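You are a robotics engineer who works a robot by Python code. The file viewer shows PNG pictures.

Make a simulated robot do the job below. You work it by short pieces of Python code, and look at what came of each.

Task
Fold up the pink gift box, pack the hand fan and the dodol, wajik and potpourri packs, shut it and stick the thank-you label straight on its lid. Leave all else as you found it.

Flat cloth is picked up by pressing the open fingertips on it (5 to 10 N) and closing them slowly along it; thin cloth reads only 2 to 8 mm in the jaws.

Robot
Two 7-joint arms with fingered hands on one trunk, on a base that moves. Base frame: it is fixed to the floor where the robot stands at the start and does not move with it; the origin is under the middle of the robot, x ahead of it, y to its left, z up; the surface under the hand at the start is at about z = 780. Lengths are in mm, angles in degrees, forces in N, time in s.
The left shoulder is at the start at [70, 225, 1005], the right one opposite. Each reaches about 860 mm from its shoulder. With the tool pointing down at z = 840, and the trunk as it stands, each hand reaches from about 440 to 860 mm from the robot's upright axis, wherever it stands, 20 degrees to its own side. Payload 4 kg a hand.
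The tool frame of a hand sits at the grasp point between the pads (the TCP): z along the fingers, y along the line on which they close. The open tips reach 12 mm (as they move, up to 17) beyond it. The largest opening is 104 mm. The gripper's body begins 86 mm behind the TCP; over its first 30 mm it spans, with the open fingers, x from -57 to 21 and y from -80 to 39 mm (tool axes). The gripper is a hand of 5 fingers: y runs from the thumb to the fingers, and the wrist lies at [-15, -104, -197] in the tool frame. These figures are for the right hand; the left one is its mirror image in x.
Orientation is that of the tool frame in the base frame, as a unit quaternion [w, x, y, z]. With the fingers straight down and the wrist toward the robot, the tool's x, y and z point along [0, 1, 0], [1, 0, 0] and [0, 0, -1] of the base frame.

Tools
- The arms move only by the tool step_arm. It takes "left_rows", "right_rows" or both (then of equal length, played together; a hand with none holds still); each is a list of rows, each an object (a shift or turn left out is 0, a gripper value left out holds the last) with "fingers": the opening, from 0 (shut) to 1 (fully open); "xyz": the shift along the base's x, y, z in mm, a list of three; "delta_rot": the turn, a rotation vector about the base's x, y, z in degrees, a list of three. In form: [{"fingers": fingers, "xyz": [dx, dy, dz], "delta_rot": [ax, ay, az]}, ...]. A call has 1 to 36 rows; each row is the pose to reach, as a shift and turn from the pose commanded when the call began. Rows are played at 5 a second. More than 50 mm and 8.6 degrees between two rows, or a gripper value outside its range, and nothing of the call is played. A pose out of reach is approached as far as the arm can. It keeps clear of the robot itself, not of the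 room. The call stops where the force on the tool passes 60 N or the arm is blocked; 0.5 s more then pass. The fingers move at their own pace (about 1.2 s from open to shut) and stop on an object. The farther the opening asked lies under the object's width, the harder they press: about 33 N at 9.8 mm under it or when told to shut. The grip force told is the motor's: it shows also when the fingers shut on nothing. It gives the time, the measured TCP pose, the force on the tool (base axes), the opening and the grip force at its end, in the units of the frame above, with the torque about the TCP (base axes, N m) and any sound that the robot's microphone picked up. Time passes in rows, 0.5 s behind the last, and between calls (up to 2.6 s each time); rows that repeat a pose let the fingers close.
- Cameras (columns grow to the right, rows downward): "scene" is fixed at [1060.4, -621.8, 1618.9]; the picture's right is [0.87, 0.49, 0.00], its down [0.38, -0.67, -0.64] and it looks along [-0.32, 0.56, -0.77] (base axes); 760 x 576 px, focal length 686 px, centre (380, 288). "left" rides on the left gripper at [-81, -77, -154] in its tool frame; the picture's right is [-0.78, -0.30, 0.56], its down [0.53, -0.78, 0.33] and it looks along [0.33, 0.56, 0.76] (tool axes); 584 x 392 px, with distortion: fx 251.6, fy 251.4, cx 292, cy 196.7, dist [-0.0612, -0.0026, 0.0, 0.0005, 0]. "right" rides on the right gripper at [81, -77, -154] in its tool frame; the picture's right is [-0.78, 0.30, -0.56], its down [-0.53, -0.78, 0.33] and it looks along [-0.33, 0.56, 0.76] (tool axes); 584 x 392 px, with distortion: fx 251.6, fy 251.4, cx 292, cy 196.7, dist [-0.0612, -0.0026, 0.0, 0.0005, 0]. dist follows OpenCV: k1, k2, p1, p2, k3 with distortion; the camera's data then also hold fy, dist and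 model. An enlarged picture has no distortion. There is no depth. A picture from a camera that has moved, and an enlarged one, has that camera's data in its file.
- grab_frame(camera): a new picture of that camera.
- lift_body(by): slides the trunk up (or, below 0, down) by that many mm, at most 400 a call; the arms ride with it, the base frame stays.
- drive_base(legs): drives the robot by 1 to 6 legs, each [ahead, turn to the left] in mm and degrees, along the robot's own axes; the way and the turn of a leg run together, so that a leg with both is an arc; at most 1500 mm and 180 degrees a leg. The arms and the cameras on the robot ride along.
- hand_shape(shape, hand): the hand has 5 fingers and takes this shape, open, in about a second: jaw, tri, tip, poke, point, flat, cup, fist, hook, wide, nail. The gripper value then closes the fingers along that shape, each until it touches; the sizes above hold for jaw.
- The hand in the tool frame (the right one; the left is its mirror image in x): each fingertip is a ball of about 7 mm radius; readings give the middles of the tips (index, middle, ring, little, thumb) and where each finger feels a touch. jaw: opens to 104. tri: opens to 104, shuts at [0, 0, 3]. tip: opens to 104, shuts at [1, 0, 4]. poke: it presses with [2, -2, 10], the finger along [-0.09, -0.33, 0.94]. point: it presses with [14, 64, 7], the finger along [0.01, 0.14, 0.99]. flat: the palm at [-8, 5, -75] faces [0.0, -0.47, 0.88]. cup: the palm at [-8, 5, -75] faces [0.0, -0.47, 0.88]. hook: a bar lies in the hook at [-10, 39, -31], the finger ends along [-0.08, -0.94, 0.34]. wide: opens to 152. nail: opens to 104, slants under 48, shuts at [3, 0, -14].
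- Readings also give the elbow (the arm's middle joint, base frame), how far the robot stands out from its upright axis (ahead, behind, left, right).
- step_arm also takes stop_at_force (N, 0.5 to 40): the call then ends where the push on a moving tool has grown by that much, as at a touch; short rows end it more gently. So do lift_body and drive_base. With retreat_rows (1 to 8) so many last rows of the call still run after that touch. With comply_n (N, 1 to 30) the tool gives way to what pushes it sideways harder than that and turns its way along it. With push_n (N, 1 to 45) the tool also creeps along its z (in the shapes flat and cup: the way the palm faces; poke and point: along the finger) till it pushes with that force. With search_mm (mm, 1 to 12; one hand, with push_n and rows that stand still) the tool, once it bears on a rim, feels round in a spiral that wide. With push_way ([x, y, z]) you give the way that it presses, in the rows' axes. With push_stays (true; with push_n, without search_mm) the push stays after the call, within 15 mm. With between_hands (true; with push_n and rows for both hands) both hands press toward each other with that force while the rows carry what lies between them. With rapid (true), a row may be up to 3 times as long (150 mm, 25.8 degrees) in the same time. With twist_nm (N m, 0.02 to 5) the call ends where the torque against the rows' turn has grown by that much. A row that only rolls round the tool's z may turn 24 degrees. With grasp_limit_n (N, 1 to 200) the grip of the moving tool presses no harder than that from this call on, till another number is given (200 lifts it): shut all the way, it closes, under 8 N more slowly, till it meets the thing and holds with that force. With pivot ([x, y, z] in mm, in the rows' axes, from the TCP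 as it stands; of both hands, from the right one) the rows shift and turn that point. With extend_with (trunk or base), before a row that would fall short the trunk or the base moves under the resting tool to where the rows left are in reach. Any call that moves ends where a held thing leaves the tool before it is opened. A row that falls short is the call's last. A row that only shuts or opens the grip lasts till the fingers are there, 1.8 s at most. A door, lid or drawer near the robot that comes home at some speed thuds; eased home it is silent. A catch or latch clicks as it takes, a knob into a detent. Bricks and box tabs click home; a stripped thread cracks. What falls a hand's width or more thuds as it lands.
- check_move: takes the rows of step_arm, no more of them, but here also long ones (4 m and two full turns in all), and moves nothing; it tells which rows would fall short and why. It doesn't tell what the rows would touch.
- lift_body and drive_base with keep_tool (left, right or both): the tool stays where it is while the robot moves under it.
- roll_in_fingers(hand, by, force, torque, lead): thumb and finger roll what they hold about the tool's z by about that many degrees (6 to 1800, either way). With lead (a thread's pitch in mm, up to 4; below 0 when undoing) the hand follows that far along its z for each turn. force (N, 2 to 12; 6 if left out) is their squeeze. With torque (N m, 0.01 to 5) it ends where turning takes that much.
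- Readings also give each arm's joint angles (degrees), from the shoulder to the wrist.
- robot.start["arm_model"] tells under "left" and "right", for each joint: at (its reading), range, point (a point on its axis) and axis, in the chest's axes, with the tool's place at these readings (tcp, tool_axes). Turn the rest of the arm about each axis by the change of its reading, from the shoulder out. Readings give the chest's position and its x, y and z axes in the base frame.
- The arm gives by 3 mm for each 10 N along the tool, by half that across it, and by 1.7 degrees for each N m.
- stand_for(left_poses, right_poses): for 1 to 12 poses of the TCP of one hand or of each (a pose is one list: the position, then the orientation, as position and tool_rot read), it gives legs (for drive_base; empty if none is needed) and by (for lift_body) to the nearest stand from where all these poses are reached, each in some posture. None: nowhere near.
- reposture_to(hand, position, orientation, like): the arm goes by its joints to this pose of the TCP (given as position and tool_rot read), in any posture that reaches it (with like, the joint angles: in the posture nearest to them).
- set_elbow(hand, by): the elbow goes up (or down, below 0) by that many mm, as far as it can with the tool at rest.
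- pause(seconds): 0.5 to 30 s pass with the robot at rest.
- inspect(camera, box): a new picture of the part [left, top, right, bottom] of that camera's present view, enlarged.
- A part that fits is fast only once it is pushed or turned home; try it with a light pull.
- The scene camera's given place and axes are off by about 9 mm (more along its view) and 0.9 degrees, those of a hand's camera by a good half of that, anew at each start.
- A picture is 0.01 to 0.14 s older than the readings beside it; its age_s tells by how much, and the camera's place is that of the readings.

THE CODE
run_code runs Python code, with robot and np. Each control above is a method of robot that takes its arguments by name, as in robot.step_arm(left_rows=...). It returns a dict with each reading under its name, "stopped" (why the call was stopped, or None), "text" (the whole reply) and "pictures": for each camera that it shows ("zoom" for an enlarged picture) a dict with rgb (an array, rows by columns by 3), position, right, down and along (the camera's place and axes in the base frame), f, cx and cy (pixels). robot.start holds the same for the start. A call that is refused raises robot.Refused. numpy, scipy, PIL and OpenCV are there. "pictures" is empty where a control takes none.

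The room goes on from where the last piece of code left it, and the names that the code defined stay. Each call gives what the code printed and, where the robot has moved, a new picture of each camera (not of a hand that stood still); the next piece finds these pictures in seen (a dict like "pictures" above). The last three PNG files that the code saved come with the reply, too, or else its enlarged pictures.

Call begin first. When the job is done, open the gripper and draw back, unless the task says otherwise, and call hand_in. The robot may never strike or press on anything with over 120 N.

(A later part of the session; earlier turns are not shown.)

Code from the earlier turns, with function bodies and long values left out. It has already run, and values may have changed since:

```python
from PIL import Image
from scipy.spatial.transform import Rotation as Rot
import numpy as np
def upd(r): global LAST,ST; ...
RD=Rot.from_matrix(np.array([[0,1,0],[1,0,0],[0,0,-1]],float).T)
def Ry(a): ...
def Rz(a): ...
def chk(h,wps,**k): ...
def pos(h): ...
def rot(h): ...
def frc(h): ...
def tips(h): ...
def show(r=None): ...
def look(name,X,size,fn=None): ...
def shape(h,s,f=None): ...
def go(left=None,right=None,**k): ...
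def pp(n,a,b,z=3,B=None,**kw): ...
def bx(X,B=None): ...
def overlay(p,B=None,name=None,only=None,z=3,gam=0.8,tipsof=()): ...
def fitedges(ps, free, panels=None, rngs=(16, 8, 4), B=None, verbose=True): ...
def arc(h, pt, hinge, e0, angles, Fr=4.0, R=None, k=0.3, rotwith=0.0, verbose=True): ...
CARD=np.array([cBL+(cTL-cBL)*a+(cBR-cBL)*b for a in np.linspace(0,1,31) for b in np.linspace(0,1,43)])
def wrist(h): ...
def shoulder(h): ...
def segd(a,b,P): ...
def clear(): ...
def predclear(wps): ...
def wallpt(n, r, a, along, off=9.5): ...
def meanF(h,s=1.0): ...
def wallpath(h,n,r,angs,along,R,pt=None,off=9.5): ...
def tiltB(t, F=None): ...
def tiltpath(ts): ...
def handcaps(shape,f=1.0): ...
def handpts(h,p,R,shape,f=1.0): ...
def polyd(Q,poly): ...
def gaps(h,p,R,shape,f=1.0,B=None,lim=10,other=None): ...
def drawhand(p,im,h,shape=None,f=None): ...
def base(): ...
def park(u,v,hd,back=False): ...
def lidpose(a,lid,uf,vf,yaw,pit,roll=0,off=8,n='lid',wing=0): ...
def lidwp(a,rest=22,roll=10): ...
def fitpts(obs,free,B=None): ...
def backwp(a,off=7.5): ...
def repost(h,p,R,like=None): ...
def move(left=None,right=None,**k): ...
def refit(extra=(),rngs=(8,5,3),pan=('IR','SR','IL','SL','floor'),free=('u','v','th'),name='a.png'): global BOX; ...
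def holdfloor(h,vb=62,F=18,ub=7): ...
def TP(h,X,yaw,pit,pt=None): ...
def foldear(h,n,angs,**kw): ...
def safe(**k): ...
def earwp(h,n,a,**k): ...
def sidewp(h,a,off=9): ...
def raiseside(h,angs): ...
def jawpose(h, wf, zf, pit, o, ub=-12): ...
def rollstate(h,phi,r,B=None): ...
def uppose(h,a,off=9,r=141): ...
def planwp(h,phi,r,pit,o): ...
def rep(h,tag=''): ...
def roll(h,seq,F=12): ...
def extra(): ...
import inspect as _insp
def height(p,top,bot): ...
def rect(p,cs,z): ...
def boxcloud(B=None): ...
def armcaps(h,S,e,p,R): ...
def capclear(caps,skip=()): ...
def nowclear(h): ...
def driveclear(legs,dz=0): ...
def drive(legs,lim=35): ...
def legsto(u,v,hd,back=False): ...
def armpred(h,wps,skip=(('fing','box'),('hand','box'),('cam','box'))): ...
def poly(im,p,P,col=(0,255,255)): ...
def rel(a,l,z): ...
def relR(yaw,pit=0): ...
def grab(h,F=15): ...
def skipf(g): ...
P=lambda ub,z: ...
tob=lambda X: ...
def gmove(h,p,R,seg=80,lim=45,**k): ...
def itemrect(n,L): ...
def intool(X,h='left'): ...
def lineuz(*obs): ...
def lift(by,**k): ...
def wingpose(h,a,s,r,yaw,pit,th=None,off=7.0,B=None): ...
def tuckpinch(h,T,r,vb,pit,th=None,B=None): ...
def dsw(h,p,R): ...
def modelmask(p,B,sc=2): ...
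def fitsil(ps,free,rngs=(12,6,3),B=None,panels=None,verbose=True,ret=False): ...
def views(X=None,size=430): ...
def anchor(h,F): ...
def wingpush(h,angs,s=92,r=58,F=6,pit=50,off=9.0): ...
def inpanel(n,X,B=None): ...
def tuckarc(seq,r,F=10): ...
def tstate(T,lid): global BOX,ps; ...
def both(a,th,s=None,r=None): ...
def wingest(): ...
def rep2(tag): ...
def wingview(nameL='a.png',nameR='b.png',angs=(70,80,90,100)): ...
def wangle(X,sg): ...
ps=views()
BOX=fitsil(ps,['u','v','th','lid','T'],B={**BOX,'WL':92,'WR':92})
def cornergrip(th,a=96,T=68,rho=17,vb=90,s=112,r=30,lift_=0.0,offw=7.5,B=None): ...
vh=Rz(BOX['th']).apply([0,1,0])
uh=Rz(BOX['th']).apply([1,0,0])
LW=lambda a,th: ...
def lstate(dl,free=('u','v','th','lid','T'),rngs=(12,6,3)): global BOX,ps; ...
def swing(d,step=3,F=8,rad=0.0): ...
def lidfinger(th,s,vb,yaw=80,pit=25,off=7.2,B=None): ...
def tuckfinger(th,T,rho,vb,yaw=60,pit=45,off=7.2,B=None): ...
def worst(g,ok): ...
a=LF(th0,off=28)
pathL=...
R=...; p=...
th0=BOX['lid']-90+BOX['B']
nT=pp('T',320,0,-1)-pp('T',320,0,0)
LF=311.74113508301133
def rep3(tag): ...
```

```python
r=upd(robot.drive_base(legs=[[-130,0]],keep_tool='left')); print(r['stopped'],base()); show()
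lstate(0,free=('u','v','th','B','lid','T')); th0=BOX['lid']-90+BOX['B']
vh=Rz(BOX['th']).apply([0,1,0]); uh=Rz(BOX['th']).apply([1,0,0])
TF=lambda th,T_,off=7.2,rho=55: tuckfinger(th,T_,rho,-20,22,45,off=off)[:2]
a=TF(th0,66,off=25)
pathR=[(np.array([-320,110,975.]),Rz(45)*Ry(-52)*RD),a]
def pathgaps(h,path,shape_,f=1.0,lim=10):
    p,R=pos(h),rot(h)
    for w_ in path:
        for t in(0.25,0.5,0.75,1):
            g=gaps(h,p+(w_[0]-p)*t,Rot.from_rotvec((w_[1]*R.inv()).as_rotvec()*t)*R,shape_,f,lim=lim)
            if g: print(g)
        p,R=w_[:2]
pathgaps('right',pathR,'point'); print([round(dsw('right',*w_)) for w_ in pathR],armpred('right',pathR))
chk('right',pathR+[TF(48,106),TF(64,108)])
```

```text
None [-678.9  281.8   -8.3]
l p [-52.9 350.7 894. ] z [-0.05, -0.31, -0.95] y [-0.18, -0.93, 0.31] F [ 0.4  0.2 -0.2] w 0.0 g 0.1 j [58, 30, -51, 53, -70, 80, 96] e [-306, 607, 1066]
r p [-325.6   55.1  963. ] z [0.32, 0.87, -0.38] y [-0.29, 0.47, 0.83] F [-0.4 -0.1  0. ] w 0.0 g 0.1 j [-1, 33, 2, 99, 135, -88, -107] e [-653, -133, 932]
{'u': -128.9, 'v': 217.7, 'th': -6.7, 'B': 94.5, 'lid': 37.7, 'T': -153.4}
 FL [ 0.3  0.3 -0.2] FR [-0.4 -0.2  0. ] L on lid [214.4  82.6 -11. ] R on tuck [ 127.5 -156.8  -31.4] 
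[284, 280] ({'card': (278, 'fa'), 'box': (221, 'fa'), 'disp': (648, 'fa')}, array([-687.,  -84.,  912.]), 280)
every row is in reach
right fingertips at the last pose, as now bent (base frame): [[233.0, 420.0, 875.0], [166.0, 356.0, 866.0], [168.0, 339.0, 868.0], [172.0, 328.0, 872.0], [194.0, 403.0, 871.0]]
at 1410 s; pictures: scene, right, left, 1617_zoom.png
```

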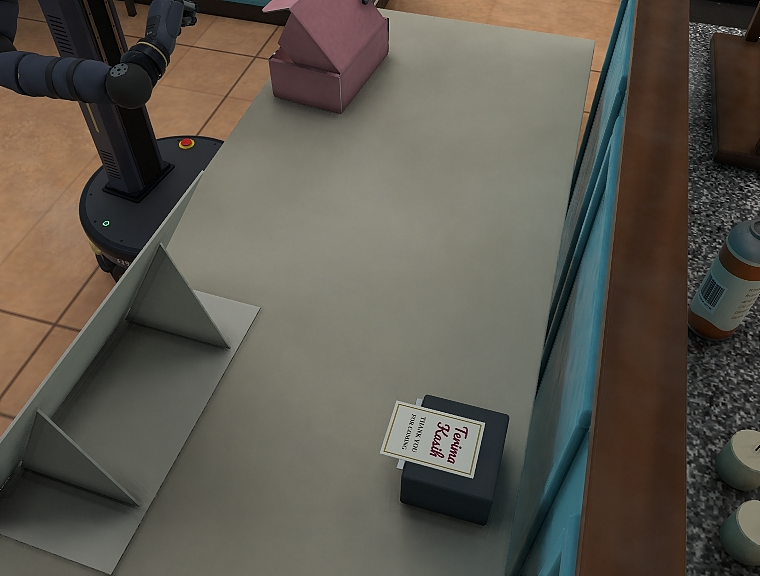

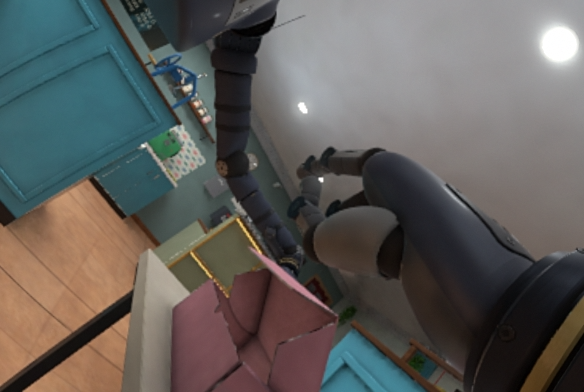

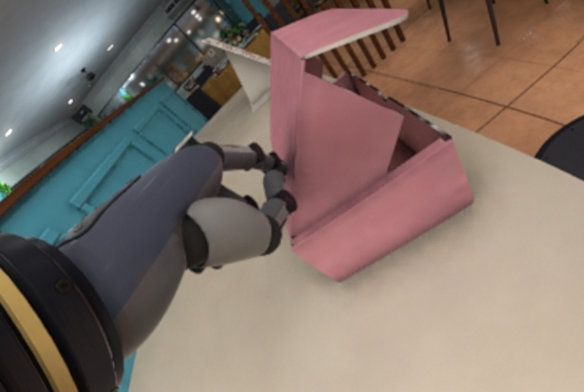

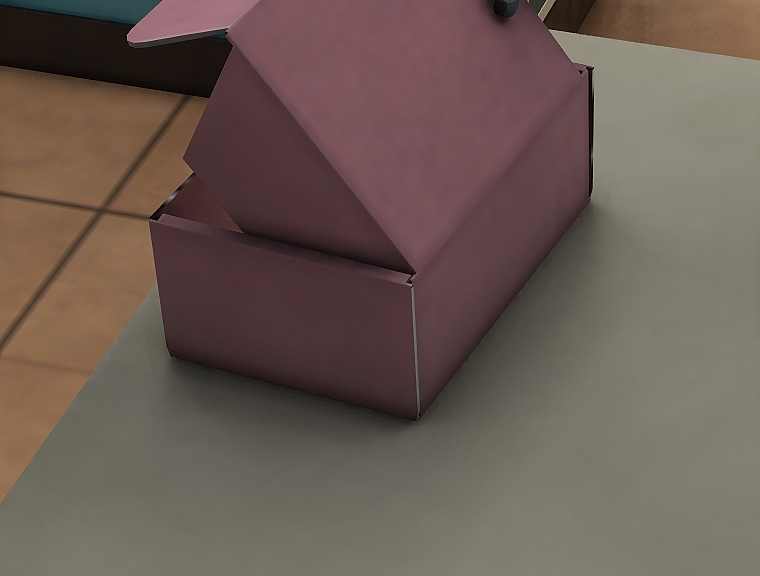

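```python
src=_insp.getsource(fitsil).replace("s=least_squares(res,v0,loss","s=least_squares(res,v0,bounds=(v0-np.array([LIM.get(k,rng*1.2) for k in free]),v0+np.array([LIM.get(k,rng*1.2) for k in free])),loss").replace("(v-v0)*0.05]","(v-v0)*np.array([0.6 if k in('B','F') else 0.1 for k in free])]")
LIM={'B':1.0,'F':1.0}
exec(src)
BOX.update(B=92,lid=41,T=67)
lstate(0,free=('u','v','th','B','lid','T')); th0=BOX['lid']-90+BOX['B']
overlay(ps[0],name='a.png'); overlay(ps[1],name='b.png')
a=TF(th0,66,off=25); pathR=[(np.array([-320,110,975.]),Rz(45)*Ry(-52)*RD),a]; pathgaps('right',pathR,'point')
go(right=pathR,step=15)
lstate(0,free=('u','v','th','B','lid','T')); overlay(ps[2],name='c.png')
```

```text
{'u': -130.4, 'v': 218.1, 'th': -5.1, 'B': 91.6, 'lid': 40.5, 'T': 66.5}
 FL [ 0.3  0.3 -0.2] FR [-0.4 -0.1  0. ] L on lid [214.6  81.1 -10.3] R on tuck [ 476.2 -151.1  -90.6] 
l p [-53.4 351.9 894.9] z [-0.05, -0.31, -0.95] y [-0.18, -0.93, 0.31] F [0.3 0.5 1.1] w 0.0 g 0.0 j [58, 30, -51, 53, -70, 80, 96] e [-306, 607, 1066]
r p [-255.8  179.9  939. ] z [0.68, 0.2, -0.71] y [0.68, 0.2, 0.71] F [-0.2 -0.5 -0.3] w 0.0 g 0.0 j [-22, 1, -19, 135, 10, -34, -16] e [-747, 68, 896]
{'u': -129.0, 'v': 218.9, 'th': -6.9, 'B': 89.8, 'lid': 41.7, 'T': 64.9}
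 FL [0.3 0.6 1.1] FR [-0.2 -0.5 -0.3] L on lid [219.7  83.4  -4.8] R on tuck [367.9 -23.  -23.4]
at 1415 s; pictures: scene, right, a.png, b.png, c.png
```

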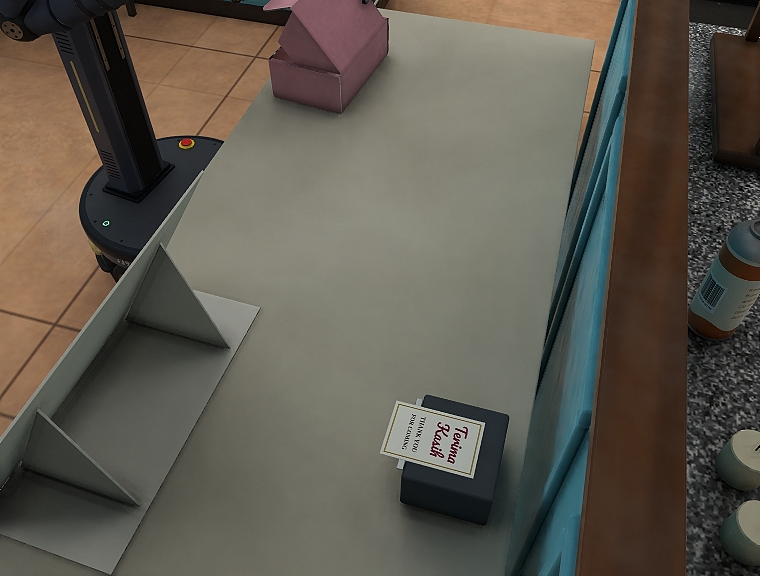

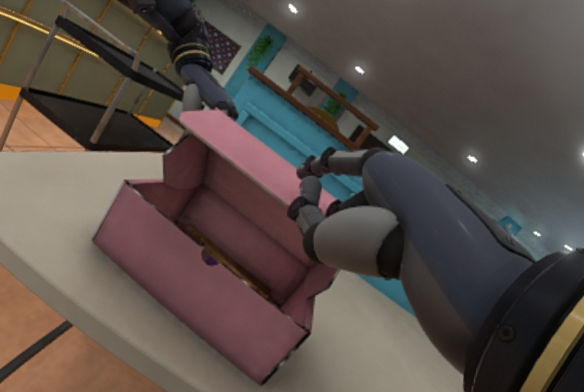

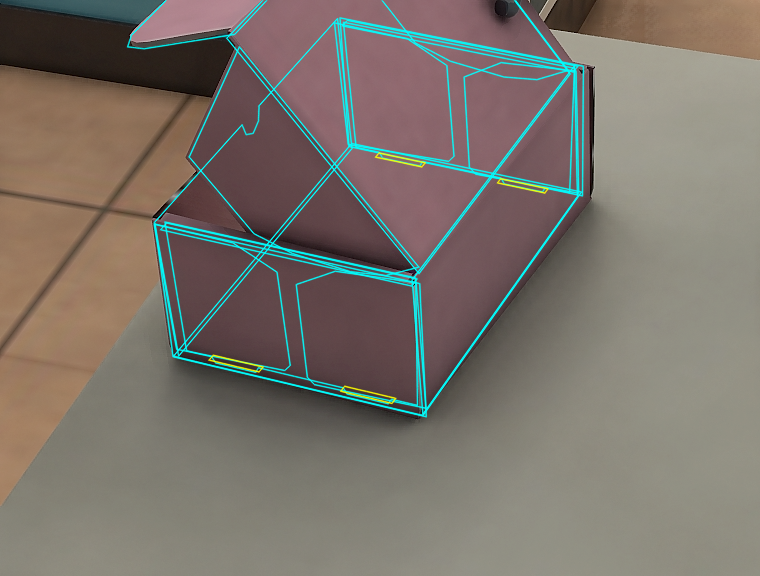

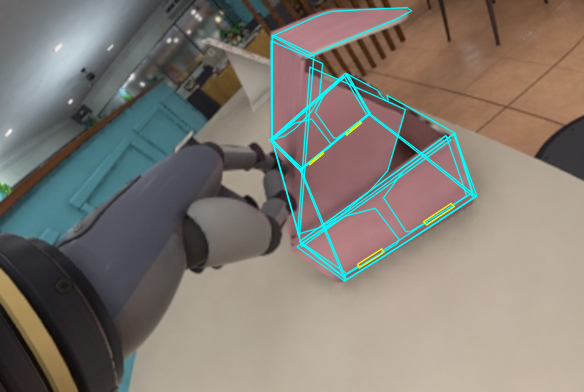

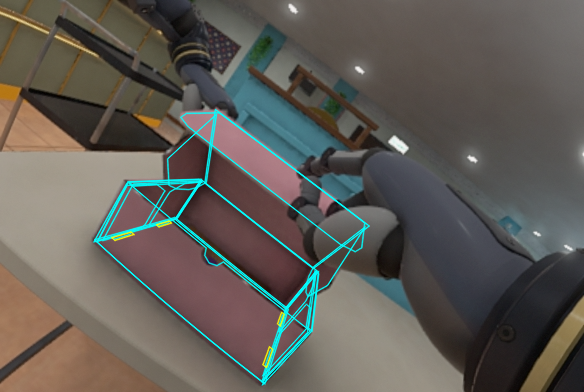

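```python
def gam(p,g=0.75): return np.clip(255*(p['rgb']/255.)**g,0,255).astype(np.uint8)
def views3(Xc=None):
    v=[look('scene',bx([0,0,850]),400),look('left',bx([-20,60,870]),330),look('right',bx([-60,0,860]),380)]
    for p,n in zip(v,'abc'): Image.fromarray(gam(p)).save(n+'.png')
    return v
V=views3()
```

```text
at 1415 s; pictures: a.png, b.png, c.png
```

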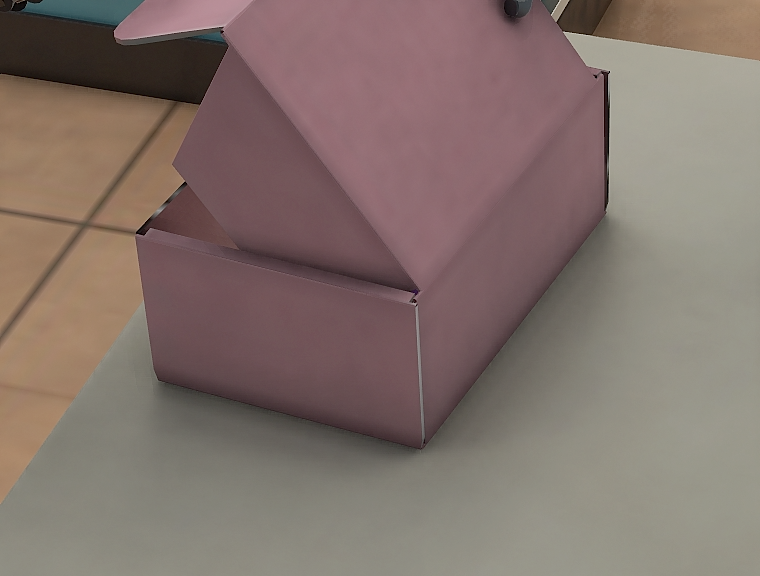

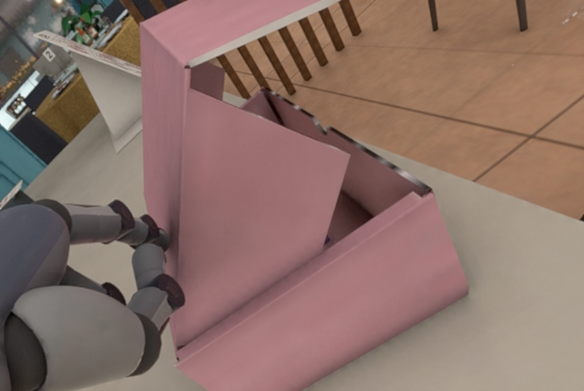

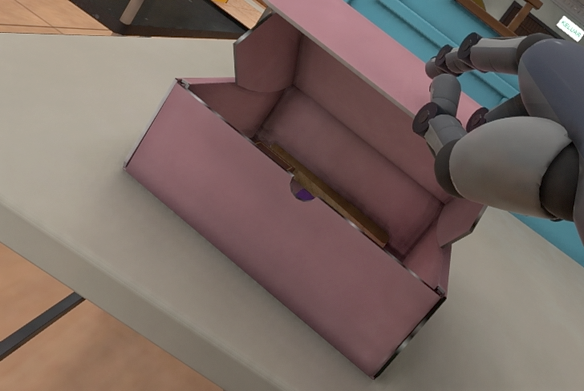

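```python
obs=[(V[0],(158,380),'SR',(-77.5,-121,0)),(V[0],(421,448),'SR',(77.5,-121,0)),(V[0],(136,236),'SR',(-77.5,-204,0)),(V[0],(414,305),'SR',(77.5,-204,0)),
     (V[0],(607,210),'SL',(77.5,121,0)),(V[0],(609,71),'SL',(77.5,204,0)),(V[0],(173,164),'WR',(275.5,-182.8,0)),(V[0],(223,31),'T',(308.5,-104.4,0)),
     (V[1],(468,294),'SL',(-77.5,121,0)),(V[1],(435,195),'SL',(-77.5,204,0)),(V[1],(177,365),'SL',(77.5,204,0)),(V[1],(349,154),'WL',(275.5,182.8,0)),(V[1],(189,64),'T',(308.5,104.4,0)),
     (V[2],(126,170),'F',(-76.3,118,0)),(V[2],(176,80),'F',(-159.5,118,0)),(V[2],(374,377),'F',(-76.3,-118,0)),(V[2],(441,297),'F',(-159.5,-118,0)),(V[2],(234,42),'WL',(275.5,182.8,1.5)),(V[2],(472,231),'WR',(275.5,-182.8,1.5))]
B=fitpts(obs,['u','v','th','F','B','lid']); print(inpanel('lid',tips('left')[0],B))
for p,n in zip(V,'abc'): overlay(p,B,name=n+'.png',z=0)
```

```text
{'u': -128.7, 'v': 219.3, 'th': -6.8, 'F': 87.0, 'B': 91.9, 'lid': 39.3} res [-1.8  0.3  0.6  1.  -0.5  1.3  0.4  1.  -0.3 -0.2 -0.7 -0.2 -0.7 -0.1 -0.4 -2.8  2.2  0.1 -0.7  1.1  0.4  2.4  0.6  0.7 -0.1 -0.3  0.7 -0.3  0.
  1.1 -0.9 -0.9  1.4  0.2  1.7  2.4 -1.3 -1. ]
[218.   83.   -6.5]
at 1415 s; pictures: a.png, b.png, c.png
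```

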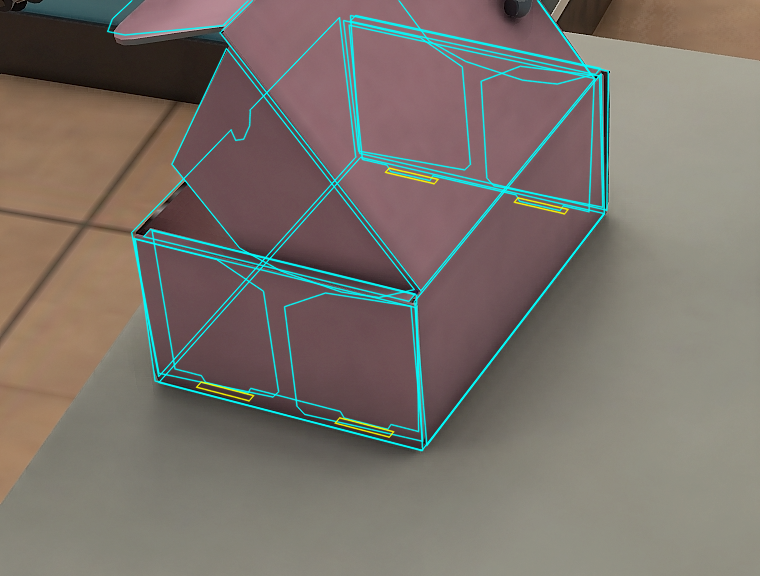

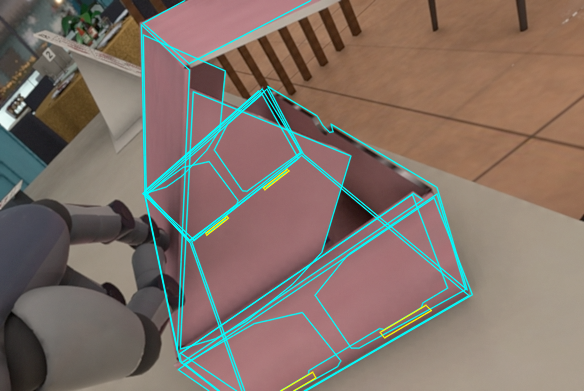

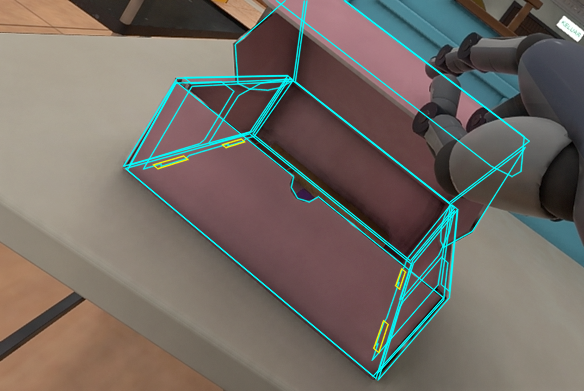

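```python
BOX={**B,'T':68.5,'F':87.7}; th0=BOX['lid']-90+BOX['B']
vh=Rz(BOX['th']).apply([0,1,0]); uh=Rz(BOX['th']).apply([1,0,0])
TF=lambda th,T_,off=7.2,rho=61: tuckfinger(th,T_,rho,0,22,45,off=off)[:2]
LFP=lambda th,off=6.5,s=58.5: lidfinger(th,s,83,92,18,off=off)[:2]
go(right=TF(th0,68,off=12),step=5)
def duo(seq,F=10):
    move(left=[LFP(t) for t,_ in seq],right=[TF(t,T_) for t,T_ in seq],step=3,hold=2,quiet=True,stop_at_force=F)
    BOX.update(lid=seq[-1][0]+90-BOX['B'],T=seq[-1][1]); rep3(str(seq[-1]))
duo([(43,70),(45,78),(47,86)]); duo([(49,94),(51,101),(53,107)])
V=views3()
for p,n in zip(V,'abc'): overlay(p,name=n+'.png',z=0,only=['SR','SL','T','F'])
```

```text
l p [-53.5 352.  894.8] z [-0.05, -0.31, -0.95] y [-0.18, -0.93, 0.31] F [ 0.4 -0.7  1. ] w 96.2 g 0.0 j [58, 30, -51, 53, -70, 80, 96] e [-306, 607, 1066]
r p [-253.1  205.7  924.7] z [0.68, 0.18, -0.71] y [0.68, 0.18, 0.71] F [-0.5 -0.3 -0.7] w 0.0 g 0.0 j [-23, -2, -24, 131, 0, -29, -10] e [-748, 85, 899]
(47, 86) FL [1.  0.4 0.8] FR [-0.5  0.8  0.1] L on lid [218.9  84.7  -7.5] R on tuck [371.5  -2.2  -9. ] 
(53, 107) FL [ 0.4 -0.3  0.4] FR [-1.6  0.5  1.4] L on lid [215.6  83.4  -7.6] R on tuck [369.8   0.6  -8.7]
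at 1425 s; pictures: scene, right, left, a.png, b.png, c.png
```

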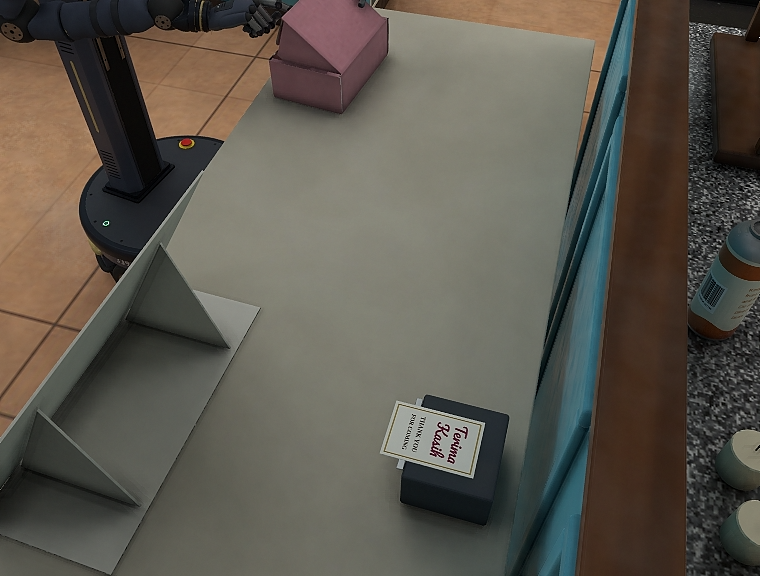

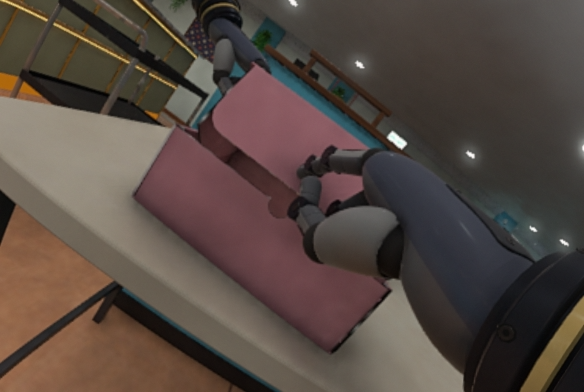

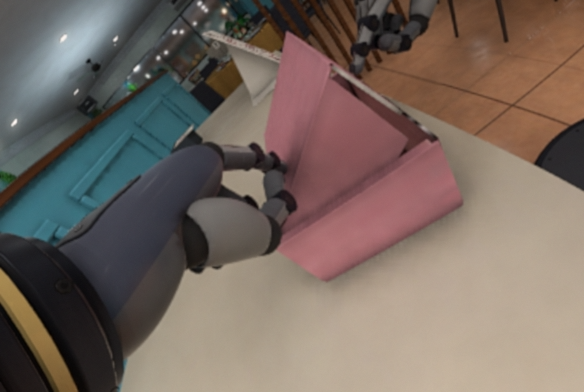

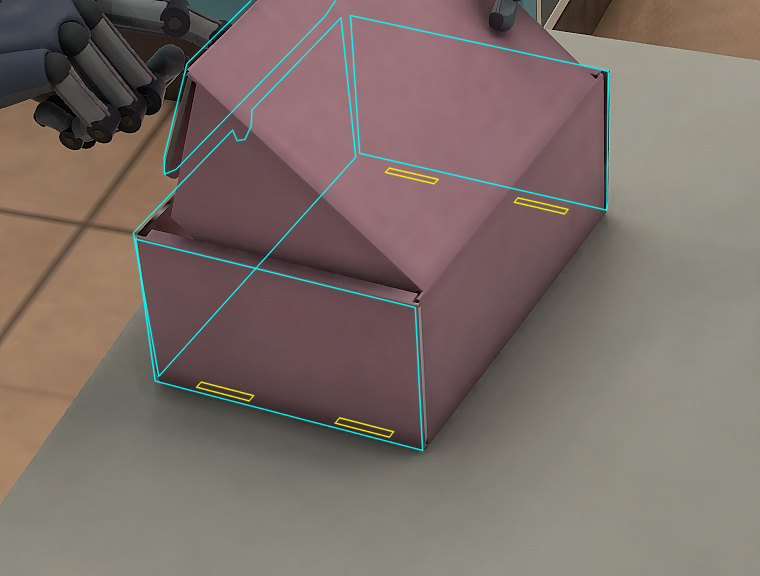

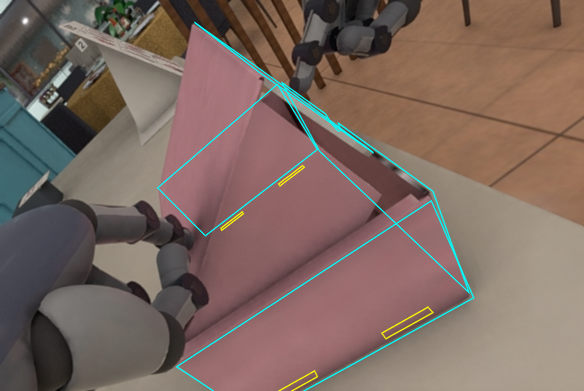

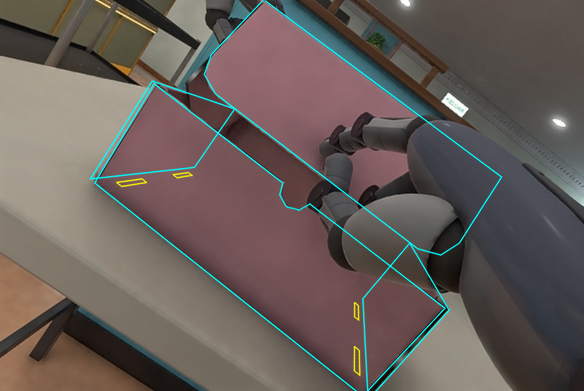

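```python
duo([(55,108),(57,109)],F=6)
V=views3(); Image.fromarray(gam(look('scene',bx([-70,-100,870]),150))).save('d.png')
if not LAST['stopped']: duo([(59,109),(61,109),(62.5,109)],F=5)
Image.fromarray(gam(look('scene',bx([-70,-100,870]),150))).save('e.png')
Image.fromarray(gam(look('right',bx([-70,60,865]),200))).save('f.png')
```

```text
(57, 109) FL [0.9 0.5 1.3] FR [-2.8  0.9  1. ] L on lid [217.8  81.2  -4.8] R on tuck [371.9  -1.   -5.7] 
(62.5, 109) FL [ 1.1 -0.7  1.4] FR [-2.  -0.2  0.8] L on lid [216.   84.5  -6.9] R on tuck [369.9  -0.4  -7.1]
at 1429 s; pictures: scene, right, left, d.png, e.png, f.png
```

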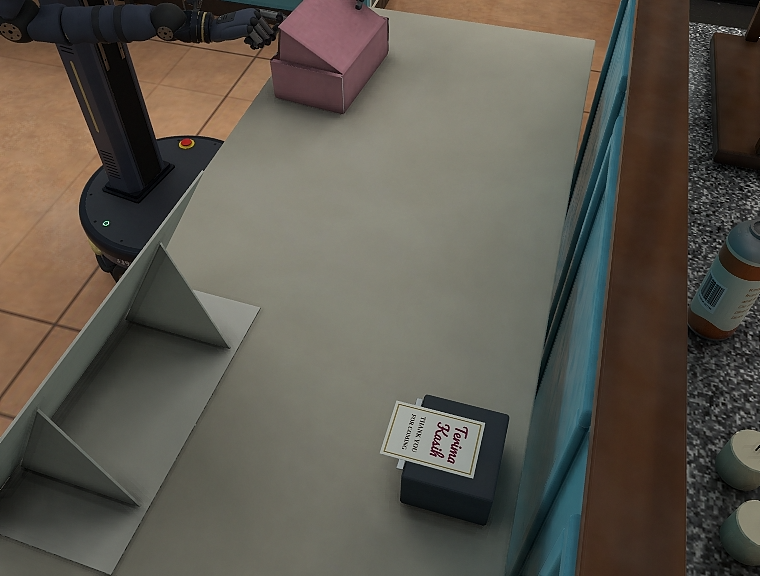

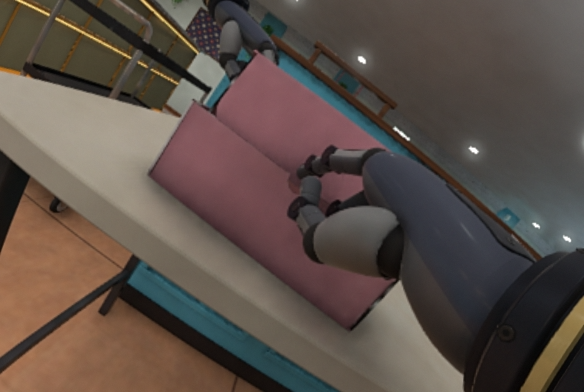

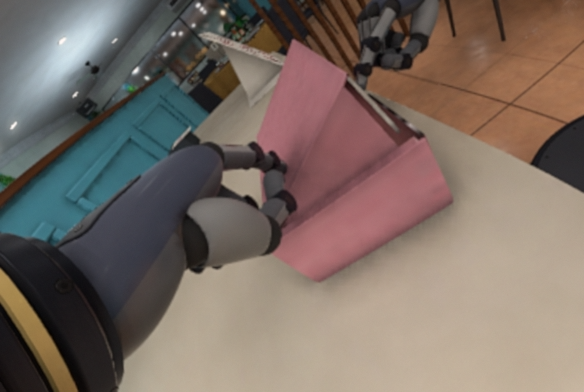

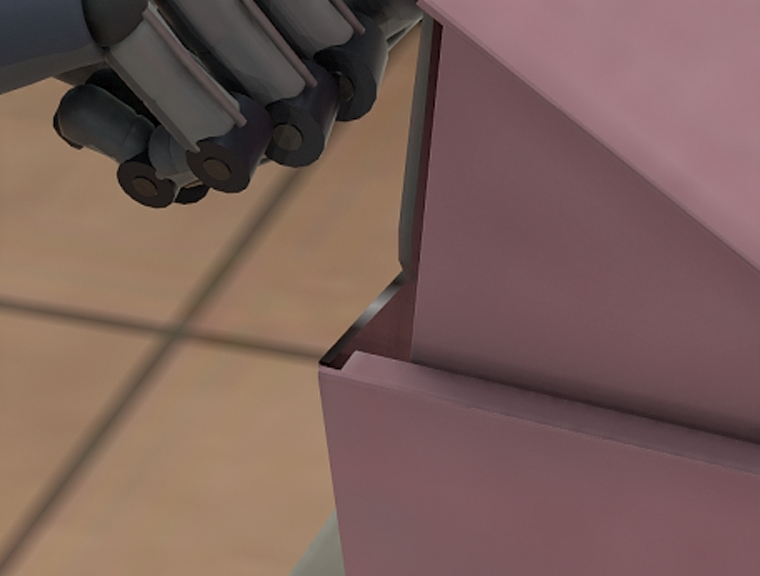

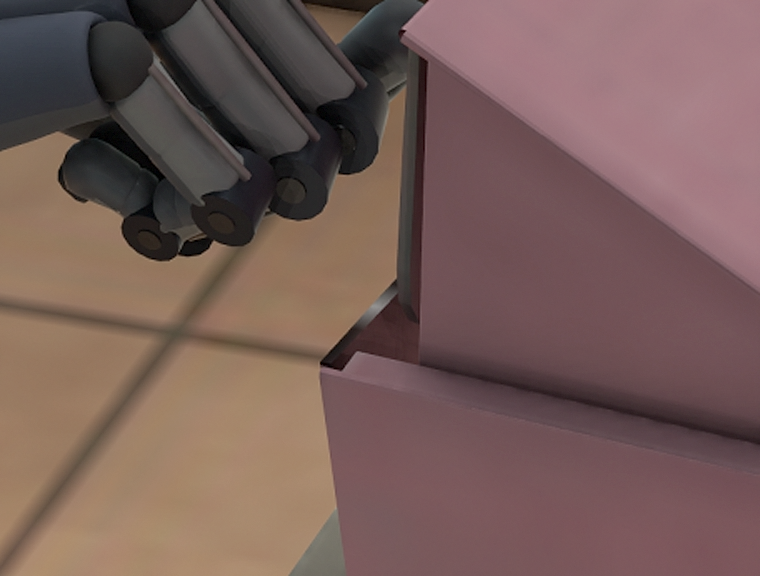

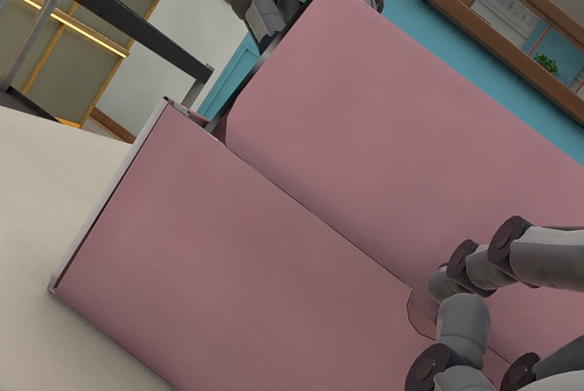

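```python
move(left=[LFP(65),LFP(68)],right=[TF(65,106,rho=54),TF(68,102,rho=46)],step=2,hold=2,quiet=True,stop_at_force=6); BOX.update(lid=68+90-BOX['B'],T=102); rep3('68')
move(right=(pos('right')-uh*25+[0,0,8],None),step=5,quiet=True); rep3('off')
for grp in [(72,76,80),(83,86,88)]:
    move(left=[LFP(t) for t in grp],step=2,hold=2,quiet=True,stop_at_force=10); BOX.update(lid=grp[-1]+90-BOX['B'],T=90); rep3(str(grp[-1]))
    if LAST['stopped']: break
V=views3()
```

```text
68 FL [3.  0.5 3.6] FR [-0.6 -0.6  0.6] L on lid [217.8  84.   -8. ] R on tuck [357.    0.1  -5.9] 
off FL [ 0.3 -0.1  4.2] FR [-0.7  0.1  0.2] L on lid [219.2  82.   -7.7] R on tuck [352.5   1.  -33.7] 
80 FL [-0.2 -1.1  4.9] FR [ 0.9 -0.6  0.1] L on lid [218.3  84.3  -7.4] R on tuck [321.5   0.7 -30.4] 
88 FL [-1.  -1.5  3.7] FR [ 0.1  0.5 -0.6] L on lid [216.9  85.2  -2.8] R on tuck [296.2   0.8 -30.6]
at 1436 s; pictures: scene, right, left, a.png, b.png, c.png
```

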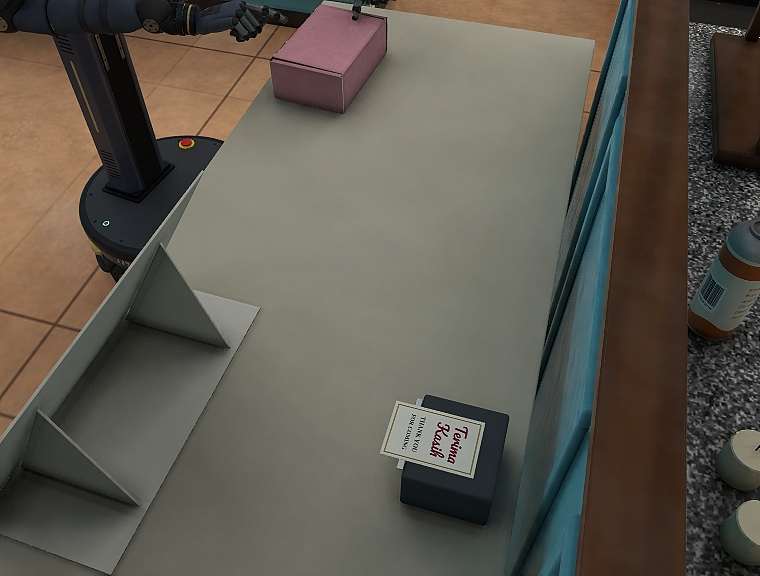

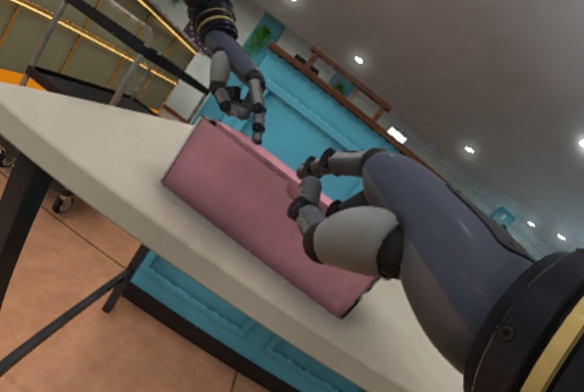

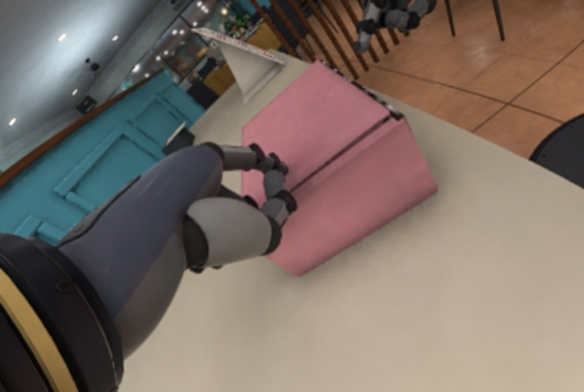

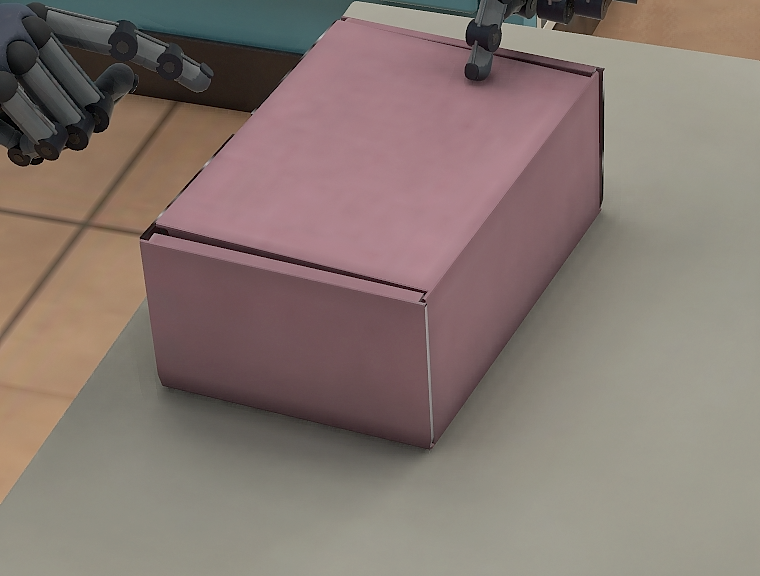

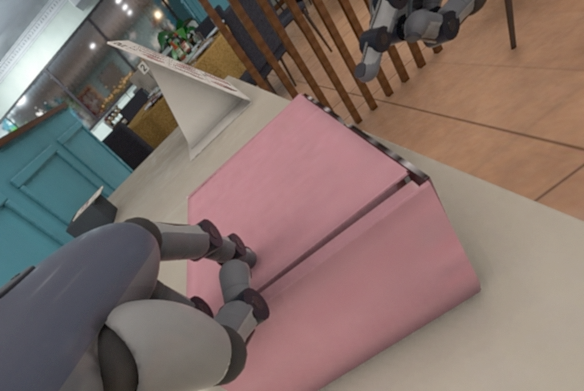

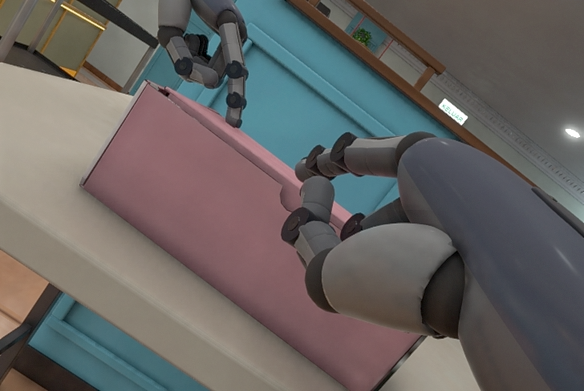

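```python
for i in range(3):
    move(left=(pos('left')+[0,0,-4],None),step=1,hold=2,quiet=True,stop_at_force=7); print(frc('left'),tips('left')[0],LAST['stopped']); extra()
    if LAST['stopped'] or frc('left')[2]>9: break
Image.fromarray(gam(look('scene',bx([-20,-60,850]),250))).save('a.png')
upd(robot.pause(seconds=15)); print(frc('left'))
move(left=(pos('left')+[0,0,30],None),step=3,hold=2,quiet=True); extra()
Image.fromarray(gam(look('scene',bx([-20,-60,850]),250))).save('b.png')
Image.fromarray(gam(look('right',bx([-70,60,865]),200))).save('c.png')
```

```text
[-0.  -0.6  3.4] [-103.7  302.4  868.3] None
[]
[-0.1  1.4  7.6] [-103.3  300.7  869.3] None
[]
[-0.2  1.6 11.3] [-103.3  298.4  868.8] None
[]
[-0.3  0.3 11.7]
[]
at 1458 s; pictures: scene, left, a.png, b.png, c.png
```

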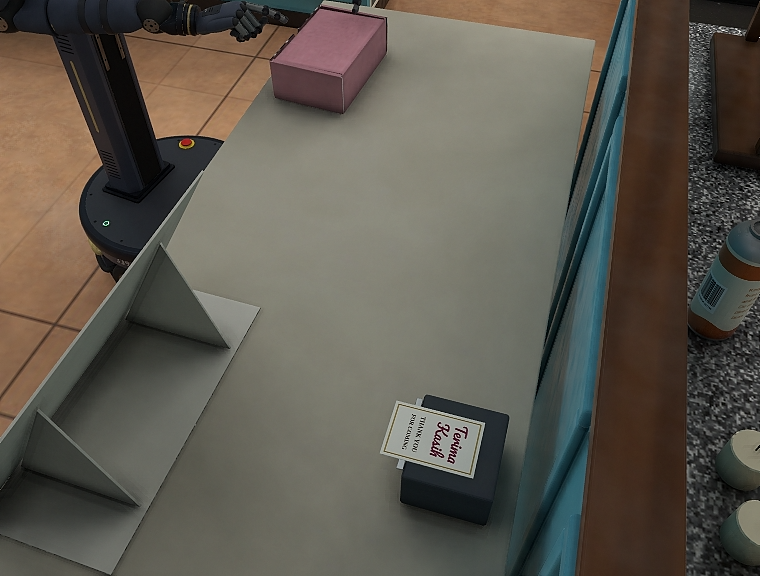

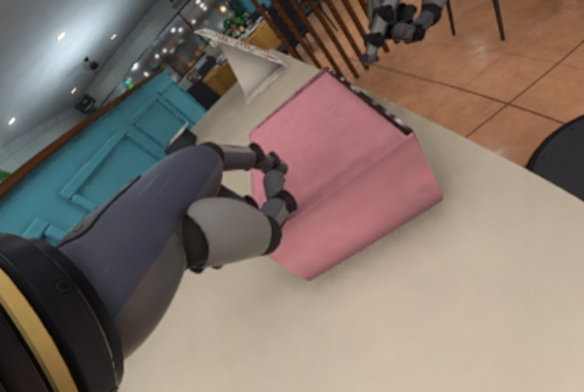

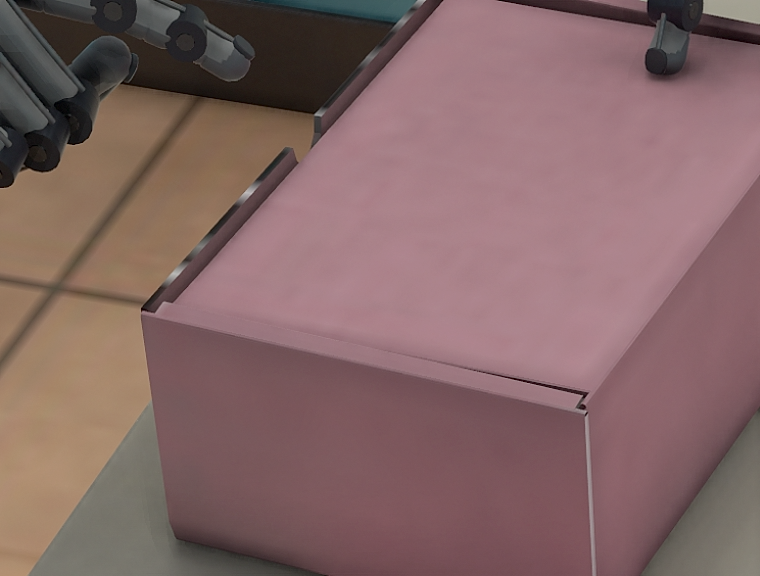

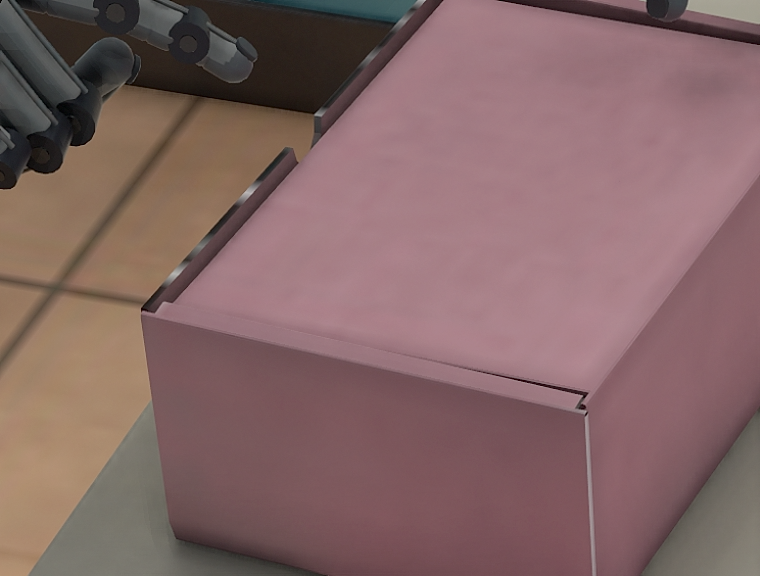

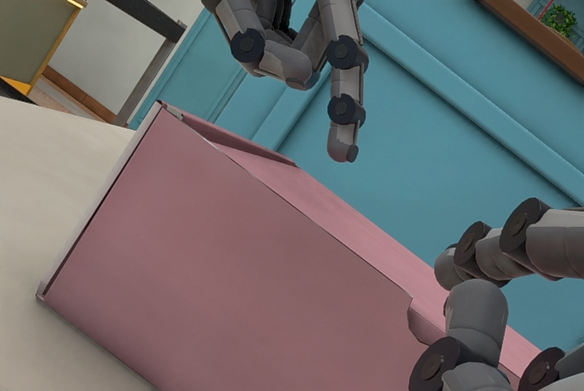

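```python
BOX.update(lid=92,B=90,T=88,F=88.5)
Image.fromarray(gam(look('scene',[245,-640,845],130),0.6)).save('a.png')
Image.fromarray(gam(look('scene',[290,-600,855],170),0.8)).save('b.png')
for j in robot.start['arm_model']['left']['joints'] if 'joints' in robot.start['arm_model']['left'] else robot.start['arm_model']['left']: print(j)
print(CARD.min(0),CARD.max(0),len(CARD))
```

```text
at
range
point
axis
slides
tcp
tool_axes
[-228.  -837.5  783. ] [ -72.5 -414.8 1043. ] 1333
at 1458 s; pictures: a.png, b.png
```

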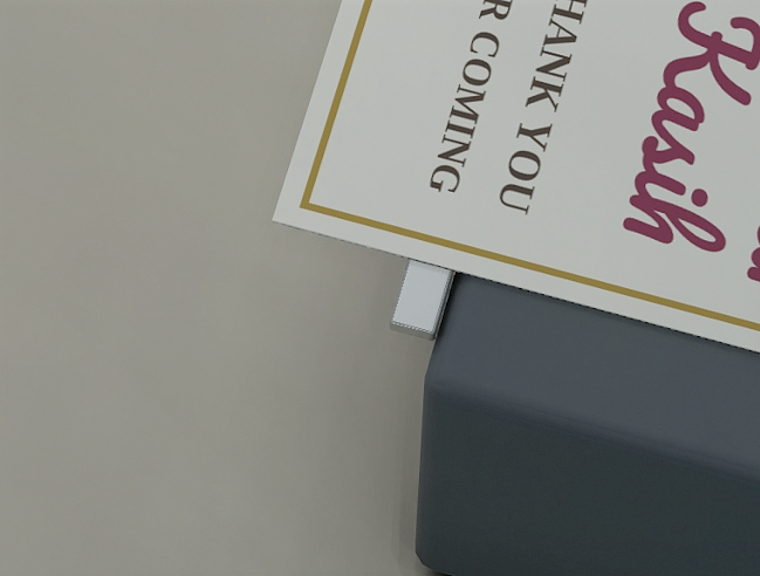

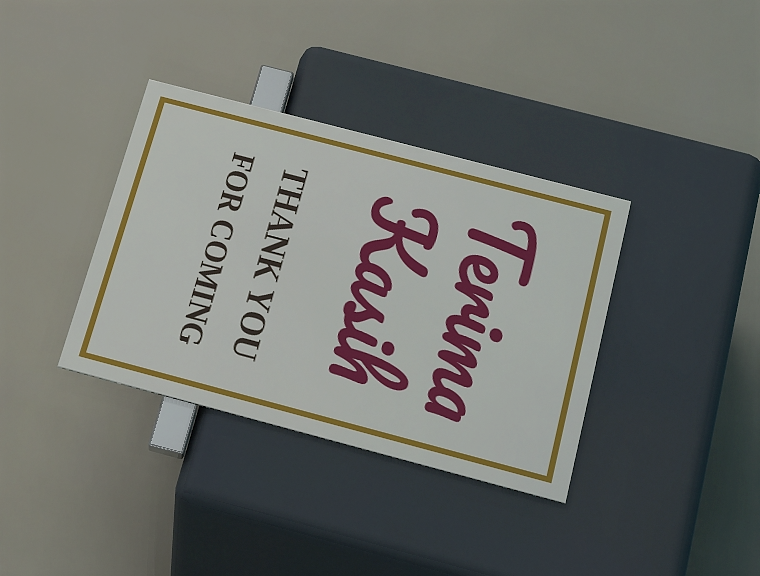

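```python
am=robot.start['arm_model']['left']; print(am['range'])
go(left=(pos('left')+[-60,60,110],None),right=(pos('right')+[-10,-130,100],Rz(35)*Ry(-35)*RD),step=20)
lift(170)
shape('left','tri',0.25)
go(right=(rel(360,-290,1170),relR(45,10)),step=25)
chk('left',[(rel(480,300,1170),relR(-30,20)),(rel(480,330,1170),relR(10,30))])
print(driveclear(legsto(-385,-350,-55)))
```

```text
[[-66.0, 170.0], [-23.0, 147.0], [-147.0, 147.0], [2.0, 144.0], [-164.0, 164.0], [-115.0, 115.0], [-172.0, 172.0]]
l p [-139.6  417.3  980.3] z [-0.05, -0.3, -0.95] y [-0.14, -0.94, 0.3] F [ 0.6 -0.6 -1. ] w 0.0 g 0.0 j [52, 52, -46, 87, -63, 77, 112] e [-369, 720, 1089]
r p [-283.8   79.9  940.6] z [0.46, 0.33, -0.82] y [0.67, 0.47, 0.57] F [0.1 0.5 0.4] w 0.0 g 0.1 j [-11, 56, -15, 135, 46, -24, 3] e [-698, -218, 1022]
shoulder z 1378.0 
l p [-137.8  416.7 1150.4] z [-0.05, -0.3, -0.95] y [-0.14, -0.94, 0.3] F [ 0.5 -0.1 -0.5] w 26.8 g 0.1 j [52, 52, -45, 87, -63, 78, 113] e [-369, 721, 1256]
r p [-363.9  -56.2 1170.6] z [0.14, 0.1, -0.99] y [0.79, 0.59, 0.17] F [ 0.3 -0.6  0.9] w 0.0 g 0.1 j [-47, 68, 48, 138, 92, -55, -17] e [-757, -250, 1296]
left hand would fall short: row 8 (row 8: joint 5, 7 at its end (1 is at the shoulder); short by 2.0 mm and 4.0 degrees; another posture of the arm reaches the last pose; with extend_with the robot looks for a place from which the rows are in reach)
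left fingertips at the last pose, as now bent (base frame): [[228.0, 753.0, 1176.0], [224.0, 770.0, 1176.0], [169.0, 771.0, 1214.0], [161.0, 781.0, 1220.0], [191.0, 752.0, 1157.0]]
({'card': (72, 'lfing'), 'box': (250, 'lfing'), 'disp': (287, 'lfing')}, (array([-385., -350.]), np.float64(-55.0)))
at 1470 s; pictures: scene, right, left
```

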